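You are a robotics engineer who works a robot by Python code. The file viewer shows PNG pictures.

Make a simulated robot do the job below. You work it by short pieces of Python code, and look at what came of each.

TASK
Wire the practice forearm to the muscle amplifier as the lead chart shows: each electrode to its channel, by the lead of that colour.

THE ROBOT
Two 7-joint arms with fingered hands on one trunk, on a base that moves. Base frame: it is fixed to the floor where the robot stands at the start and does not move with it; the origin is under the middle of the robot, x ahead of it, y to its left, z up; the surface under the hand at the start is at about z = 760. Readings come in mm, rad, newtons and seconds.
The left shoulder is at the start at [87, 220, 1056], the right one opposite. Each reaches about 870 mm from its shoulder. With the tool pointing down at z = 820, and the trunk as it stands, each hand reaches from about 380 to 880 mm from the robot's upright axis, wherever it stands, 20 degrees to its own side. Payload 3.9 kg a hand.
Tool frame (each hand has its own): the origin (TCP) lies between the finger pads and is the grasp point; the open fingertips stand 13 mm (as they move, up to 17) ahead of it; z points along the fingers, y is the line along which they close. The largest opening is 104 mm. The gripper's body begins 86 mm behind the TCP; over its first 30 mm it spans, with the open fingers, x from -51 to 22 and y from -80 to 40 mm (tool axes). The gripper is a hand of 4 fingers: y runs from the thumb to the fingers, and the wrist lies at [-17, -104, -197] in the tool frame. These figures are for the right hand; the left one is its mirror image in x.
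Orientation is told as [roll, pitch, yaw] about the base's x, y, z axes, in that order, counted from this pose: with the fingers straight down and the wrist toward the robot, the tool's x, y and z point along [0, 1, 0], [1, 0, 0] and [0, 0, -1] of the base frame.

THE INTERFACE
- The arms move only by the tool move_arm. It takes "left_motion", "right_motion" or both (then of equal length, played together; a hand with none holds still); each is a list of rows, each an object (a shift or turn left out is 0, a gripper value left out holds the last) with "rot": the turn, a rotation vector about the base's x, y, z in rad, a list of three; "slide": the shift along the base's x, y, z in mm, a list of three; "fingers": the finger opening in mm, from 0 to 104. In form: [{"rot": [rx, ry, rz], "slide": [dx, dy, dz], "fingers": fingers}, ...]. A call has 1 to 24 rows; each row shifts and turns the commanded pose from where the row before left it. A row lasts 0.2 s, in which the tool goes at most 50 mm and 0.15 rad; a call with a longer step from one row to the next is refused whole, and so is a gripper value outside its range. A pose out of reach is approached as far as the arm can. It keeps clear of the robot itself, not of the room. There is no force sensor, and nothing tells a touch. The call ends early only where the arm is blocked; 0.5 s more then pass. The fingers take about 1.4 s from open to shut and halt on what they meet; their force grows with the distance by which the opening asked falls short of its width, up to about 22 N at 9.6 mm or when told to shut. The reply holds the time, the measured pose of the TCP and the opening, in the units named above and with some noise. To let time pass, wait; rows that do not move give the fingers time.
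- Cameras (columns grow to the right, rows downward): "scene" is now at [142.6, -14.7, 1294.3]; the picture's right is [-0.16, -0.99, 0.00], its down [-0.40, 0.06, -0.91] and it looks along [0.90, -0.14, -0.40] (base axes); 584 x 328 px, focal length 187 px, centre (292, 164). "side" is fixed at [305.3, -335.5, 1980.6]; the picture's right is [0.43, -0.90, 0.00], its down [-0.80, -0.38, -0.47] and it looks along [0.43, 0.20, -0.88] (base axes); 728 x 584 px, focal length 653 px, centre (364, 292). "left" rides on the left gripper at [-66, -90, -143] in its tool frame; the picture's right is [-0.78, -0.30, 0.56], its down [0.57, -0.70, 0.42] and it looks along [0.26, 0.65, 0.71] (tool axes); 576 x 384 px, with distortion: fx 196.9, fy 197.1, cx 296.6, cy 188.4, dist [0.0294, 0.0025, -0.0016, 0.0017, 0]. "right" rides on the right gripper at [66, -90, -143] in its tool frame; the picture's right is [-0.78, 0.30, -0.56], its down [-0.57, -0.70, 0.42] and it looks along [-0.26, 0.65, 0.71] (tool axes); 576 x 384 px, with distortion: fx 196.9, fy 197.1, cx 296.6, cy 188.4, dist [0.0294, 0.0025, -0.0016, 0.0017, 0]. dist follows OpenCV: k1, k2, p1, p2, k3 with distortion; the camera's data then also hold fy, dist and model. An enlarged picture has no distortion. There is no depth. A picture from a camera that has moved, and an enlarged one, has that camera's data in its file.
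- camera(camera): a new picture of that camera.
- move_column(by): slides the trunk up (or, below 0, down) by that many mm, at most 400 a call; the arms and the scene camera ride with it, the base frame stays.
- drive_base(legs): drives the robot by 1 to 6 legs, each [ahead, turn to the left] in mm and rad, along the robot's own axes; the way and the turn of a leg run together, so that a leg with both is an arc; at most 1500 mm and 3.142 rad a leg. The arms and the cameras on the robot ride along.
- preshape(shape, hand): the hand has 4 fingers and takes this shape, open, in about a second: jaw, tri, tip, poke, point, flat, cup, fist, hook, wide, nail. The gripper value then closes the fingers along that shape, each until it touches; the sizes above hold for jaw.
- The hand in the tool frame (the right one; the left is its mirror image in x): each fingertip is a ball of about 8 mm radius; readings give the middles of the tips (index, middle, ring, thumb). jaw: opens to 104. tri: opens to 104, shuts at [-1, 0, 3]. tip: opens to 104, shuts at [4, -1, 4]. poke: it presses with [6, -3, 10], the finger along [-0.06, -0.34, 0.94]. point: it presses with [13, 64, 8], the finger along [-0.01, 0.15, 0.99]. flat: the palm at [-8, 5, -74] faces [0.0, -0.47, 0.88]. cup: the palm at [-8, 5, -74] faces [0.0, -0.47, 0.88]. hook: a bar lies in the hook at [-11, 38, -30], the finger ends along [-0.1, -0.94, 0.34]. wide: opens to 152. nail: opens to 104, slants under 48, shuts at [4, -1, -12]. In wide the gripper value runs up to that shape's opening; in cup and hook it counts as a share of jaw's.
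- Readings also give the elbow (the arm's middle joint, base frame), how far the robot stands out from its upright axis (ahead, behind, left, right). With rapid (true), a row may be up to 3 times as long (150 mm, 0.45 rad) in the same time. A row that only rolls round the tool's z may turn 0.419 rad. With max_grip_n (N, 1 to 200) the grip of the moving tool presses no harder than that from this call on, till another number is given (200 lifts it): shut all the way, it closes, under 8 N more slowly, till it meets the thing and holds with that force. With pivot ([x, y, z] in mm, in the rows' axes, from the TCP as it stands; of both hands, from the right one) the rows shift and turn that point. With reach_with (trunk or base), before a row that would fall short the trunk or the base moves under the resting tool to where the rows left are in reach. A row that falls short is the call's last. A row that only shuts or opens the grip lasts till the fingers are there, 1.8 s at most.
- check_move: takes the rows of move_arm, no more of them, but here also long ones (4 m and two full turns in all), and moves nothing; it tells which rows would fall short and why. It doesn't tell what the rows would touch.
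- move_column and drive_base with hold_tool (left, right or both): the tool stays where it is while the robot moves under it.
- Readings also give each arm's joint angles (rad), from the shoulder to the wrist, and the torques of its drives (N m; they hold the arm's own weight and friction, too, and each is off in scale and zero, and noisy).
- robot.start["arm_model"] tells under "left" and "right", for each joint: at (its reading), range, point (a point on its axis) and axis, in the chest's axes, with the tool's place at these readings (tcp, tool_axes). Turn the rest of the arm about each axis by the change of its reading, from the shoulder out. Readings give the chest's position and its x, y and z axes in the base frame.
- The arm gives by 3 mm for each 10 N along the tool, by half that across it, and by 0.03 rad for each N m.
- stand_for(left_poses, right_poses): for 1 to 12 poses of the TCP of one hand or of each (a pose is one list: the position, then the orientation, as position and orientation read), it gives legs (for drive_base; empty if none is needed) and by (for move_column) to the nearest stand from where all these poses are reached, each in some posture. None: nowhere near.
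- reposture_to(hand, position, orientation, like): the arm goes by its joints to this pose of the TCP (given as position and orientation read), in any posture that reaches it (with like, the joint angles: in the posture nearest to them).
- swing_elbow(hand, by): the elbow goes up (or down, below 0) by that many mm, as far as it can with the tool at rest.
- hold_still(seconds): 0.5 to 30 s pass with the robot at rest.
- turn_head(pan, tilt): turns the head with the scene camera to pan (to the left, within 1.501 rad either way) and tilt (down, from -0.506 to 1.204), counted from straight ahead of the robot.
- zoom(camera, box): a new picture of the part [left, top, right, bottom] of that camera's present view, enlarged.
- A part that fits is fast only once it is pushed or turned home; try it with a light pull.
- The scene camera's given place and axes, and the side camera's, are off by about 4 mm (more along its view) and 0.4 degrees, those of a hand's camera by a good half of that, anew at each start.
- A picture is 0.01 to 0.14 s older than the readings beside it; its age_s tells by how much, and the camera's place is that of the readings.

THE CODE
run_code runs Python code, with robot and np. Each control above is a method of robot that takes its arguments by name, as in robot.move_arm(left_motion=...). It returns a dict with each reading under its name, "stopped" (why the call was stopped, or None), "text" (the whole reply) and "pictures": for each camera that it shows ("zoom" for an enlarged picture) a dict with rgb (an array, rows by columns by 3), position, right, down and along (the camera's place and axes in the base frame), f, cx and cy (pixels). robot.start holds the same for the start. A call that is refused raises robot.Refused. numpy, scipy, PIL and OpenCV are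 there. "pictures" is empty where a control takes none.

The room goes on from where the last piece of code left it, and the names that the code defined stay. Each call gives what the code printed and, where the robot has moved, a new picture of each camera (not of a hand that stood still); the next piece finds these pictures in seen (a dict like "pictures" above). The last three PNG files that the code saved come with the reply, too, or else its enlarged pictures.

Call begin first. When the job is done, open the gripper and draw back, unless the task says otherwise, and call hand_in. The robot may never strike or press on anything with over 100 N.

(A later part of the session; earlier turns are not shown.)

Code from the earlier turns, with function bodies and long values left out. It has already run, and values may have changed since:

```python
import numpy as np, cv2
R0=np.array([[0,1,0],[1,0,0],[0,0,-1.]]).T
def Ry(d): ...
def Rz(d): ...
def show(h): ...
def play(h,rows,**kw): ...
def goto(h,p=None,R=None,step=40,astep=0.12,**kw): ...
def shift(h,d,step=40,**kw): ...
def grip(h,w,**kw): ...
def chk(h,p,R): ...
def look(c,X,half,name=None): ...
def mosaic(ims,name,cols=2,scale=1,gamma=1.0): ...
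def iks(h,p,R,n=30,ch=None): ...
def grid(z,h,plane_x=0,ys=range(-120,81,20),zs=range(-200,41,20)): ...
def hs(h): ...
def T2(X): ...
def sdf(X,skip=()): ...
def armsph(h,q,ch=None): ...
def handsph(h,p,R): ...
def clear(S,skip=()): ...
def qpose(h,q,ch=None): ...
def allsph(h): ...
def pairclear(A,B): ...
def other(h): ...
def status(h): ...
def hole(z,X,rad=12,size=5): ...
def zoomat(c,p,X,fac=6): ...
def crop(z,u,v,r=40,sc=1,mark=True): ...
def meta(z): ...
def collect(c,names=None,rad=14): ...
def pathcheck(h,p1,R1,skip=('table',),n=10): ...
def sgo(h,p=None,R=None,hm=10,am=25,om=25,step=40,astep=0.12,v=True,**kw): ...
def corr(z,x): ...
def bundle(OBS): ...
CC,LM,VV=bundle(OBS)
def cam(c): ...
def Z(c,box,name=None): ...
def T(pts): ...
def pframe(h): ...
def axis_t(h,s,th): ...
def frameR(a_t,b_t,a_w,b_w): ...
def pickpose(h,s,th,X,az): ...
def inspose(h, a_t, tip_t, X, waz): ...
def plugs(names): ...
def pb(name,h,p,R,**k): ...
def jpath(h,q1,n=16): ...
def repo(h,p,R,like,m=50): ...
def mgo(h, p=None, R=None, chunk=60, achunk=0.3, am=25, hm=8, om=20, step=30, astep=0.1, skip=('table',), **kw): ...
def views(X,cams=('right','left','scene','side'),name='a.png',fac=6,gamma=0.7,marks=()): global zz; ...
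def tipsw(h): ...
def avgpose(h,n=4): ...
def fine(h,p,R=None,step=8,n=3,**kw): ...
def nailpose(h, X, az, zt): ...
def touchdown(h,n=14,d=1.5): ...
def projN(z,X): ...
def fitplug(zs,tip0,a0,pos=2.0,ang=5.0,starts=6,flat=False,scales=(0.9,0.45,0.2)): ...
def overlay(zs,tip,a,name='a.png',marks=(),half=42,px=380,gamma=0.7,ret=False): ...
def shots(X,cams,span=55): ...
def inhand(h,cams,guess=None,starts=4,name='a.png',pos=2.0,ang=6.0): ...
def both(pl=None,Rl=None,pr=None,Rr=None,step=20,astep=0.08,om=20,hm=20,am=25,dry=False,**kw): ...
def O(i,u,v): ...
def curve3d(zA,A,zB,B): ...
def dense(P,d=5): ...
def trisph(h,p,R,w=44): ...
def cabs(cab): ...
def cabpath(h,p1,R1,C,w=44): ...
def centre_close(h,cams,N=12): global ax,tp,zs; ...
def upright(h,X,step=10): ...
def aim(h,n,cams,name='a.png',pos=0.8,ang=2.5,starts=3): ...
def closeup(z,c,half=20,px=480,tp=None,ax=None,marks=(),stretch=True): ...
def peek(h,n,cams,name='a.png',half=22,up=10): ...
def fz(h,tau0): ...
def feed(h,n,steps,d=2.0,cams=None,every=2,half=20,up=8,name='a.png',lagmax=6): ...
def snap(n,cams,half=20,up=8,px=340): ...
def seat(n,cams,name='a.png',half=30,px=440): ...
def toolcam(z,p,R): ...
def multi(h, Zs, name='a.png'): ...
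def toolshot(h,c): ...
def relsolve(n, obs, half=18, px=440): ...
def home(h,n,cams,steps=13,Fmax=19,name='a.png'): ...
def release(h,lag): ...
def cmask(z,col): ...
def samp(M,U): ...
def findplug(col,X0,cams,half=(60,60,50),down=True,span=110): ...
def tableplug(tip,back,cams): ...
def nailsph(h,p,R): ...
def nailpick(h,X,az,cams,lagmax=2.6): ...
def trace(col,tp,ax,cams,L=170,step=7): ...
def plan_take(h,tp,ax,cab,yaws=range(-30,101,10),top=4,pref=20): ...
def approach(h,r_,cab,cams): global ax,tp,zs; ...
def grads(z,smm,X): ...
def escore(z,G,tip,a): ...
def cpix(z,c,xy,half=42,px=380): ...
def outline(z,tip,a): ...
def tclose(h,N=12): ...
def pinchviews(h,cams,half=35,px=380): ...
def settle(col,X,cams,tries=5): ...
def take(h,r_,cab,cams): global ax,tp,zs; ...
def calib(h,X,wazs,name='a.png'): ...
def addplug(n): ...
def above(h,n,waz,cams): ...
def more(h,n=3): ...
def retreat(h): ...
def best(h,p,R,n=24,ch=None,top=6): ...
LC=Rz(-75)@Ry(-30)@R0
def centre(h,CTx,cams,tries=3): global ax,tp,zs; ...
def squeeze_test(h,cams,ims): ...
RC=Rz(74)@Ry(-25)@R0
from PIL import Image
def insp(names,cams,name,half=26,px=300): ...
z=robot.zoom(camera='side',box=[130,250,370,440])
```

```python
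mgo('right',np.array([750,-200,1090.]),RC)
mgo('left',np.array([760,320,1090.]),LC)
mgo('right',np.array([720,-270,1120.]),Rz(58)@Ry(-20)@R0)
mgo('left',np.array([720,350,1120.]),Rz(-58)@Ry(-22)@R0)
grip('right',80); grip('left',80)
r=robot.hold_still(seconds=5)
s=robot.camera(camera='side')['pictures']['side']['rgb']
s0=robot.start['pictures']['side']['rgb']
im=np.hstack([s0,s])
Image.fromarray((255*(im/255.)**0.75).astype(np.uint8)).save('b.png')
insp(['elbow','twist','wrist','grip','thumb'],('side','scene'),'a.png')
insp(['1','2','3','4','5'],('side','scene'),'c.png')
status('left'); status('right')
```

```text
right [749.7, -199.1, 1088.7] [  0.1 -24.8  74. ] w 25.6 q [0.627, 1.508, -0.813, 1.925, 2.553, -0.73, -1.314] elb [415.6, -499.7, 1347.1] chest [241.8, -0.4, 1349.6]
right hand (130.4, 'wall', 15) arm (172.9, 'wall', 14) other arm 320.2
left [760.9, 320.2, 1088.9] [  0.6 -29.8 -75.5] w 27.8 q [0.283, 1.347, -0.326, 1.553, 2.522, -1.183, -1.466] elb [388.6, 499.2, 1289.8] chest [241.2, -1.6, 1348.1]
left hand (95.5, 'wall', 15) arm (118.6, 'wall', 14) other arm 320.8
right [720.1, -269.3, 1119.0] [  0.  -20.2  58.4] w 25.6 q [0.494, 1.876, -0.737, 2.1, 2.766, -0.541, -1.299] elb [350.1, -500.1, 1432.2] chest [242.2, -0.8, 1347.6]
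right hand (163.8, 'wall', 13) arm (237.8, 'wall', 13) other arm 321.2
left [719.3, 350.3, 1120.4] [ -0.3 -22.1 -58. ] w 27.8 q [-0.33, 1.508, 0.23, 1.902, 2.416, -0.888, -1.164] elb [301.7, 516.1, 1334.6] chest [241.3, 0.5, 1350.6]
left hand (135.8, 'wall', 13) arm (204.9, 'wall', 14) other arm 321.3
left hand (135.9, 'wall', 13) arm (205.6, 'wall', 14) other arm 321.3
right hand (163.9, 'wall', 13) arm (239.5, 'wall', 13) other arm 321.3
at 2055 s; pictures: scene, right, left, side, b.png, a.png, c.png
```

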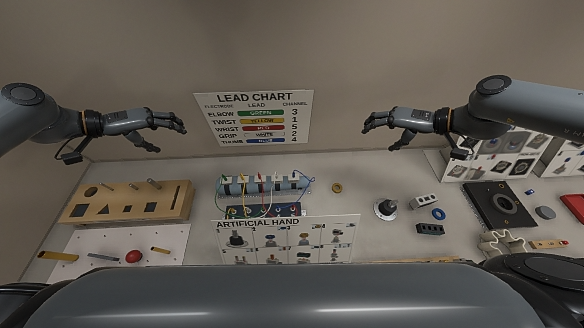

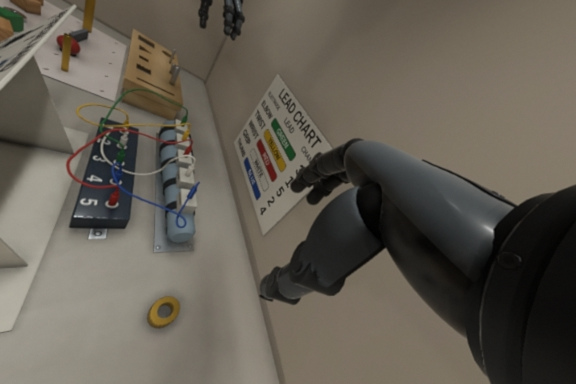

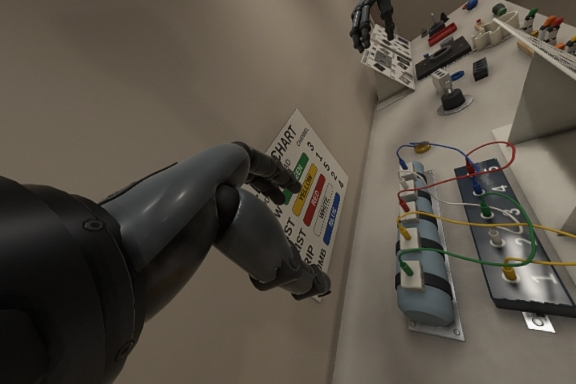

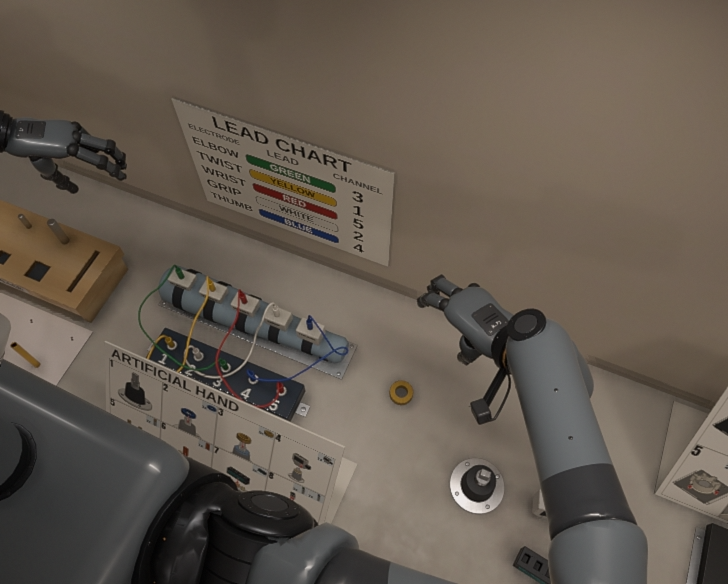

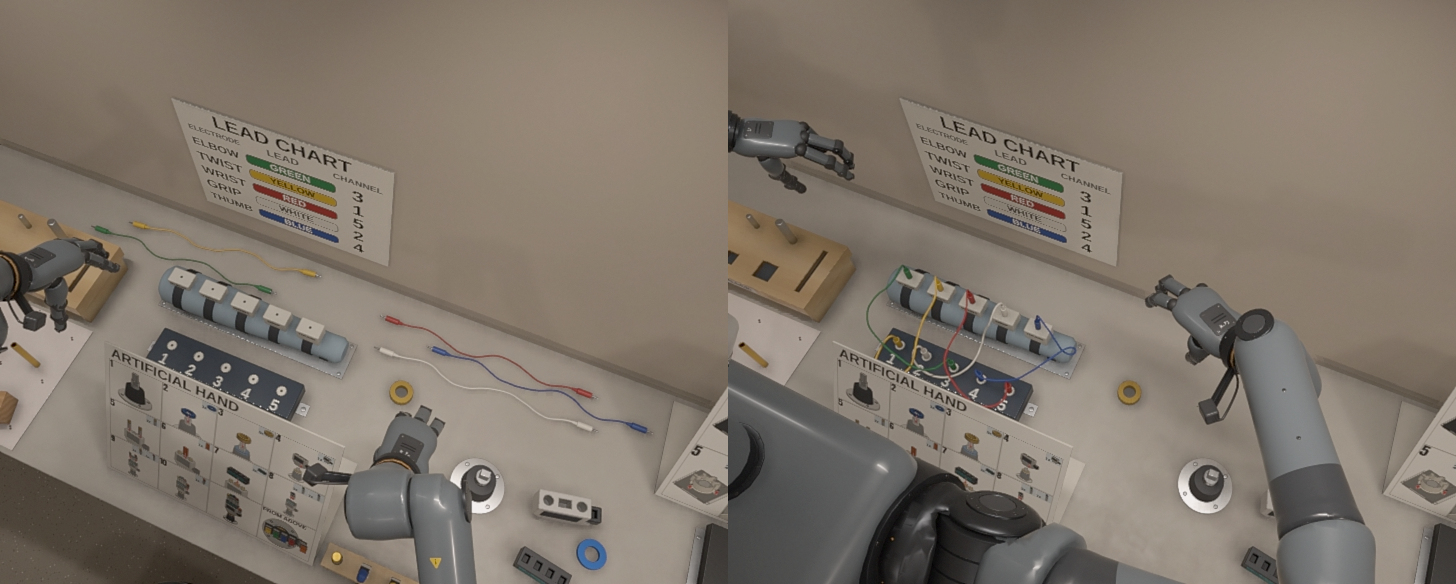

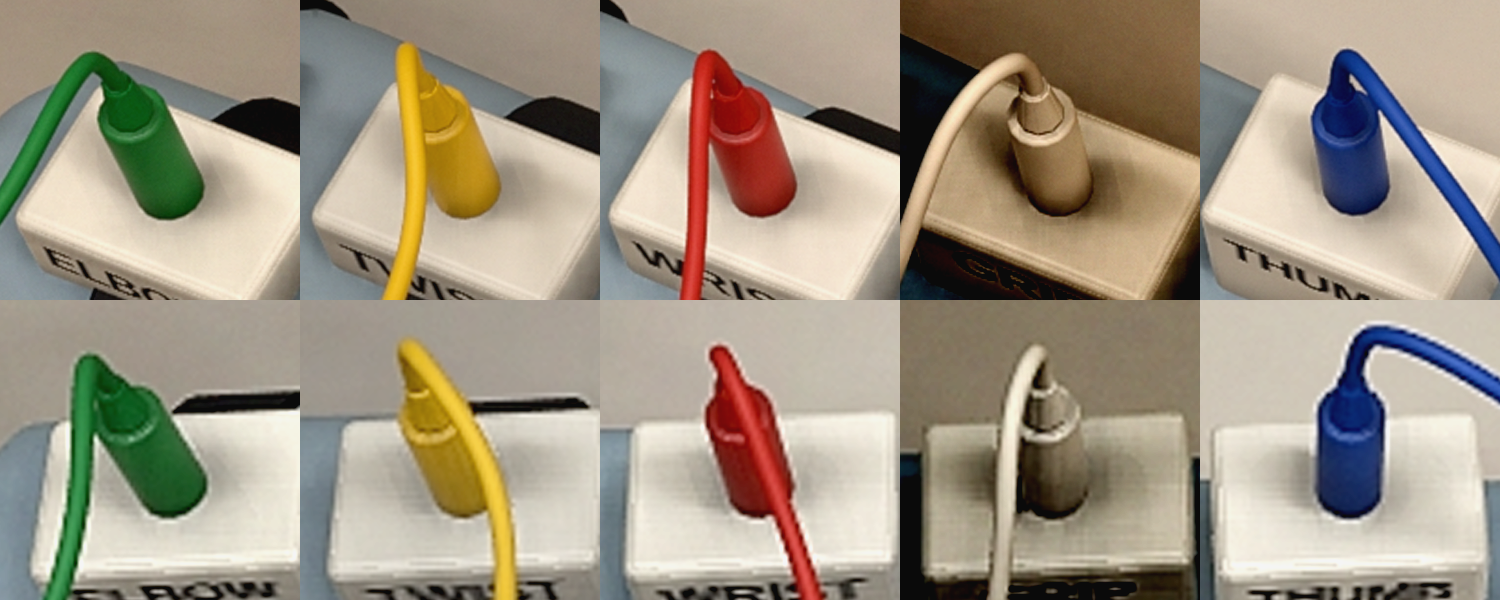

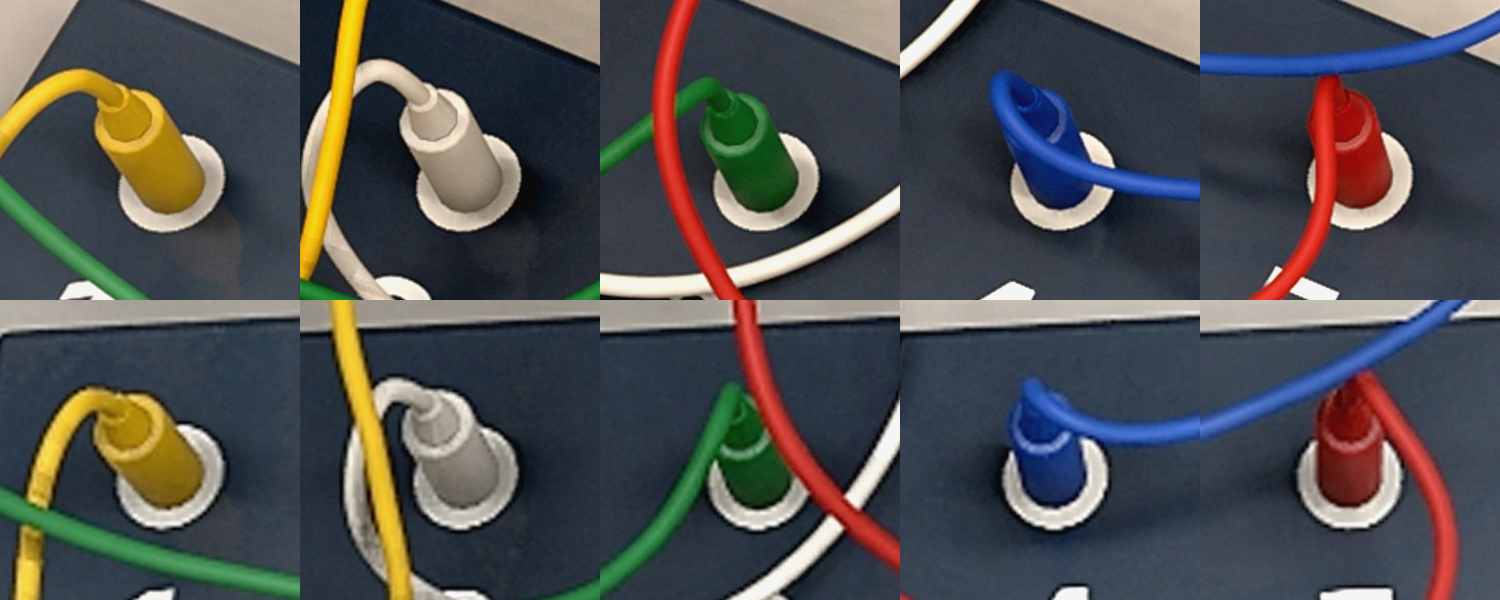

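Request:
hand_in()

```text
Handed in.
```

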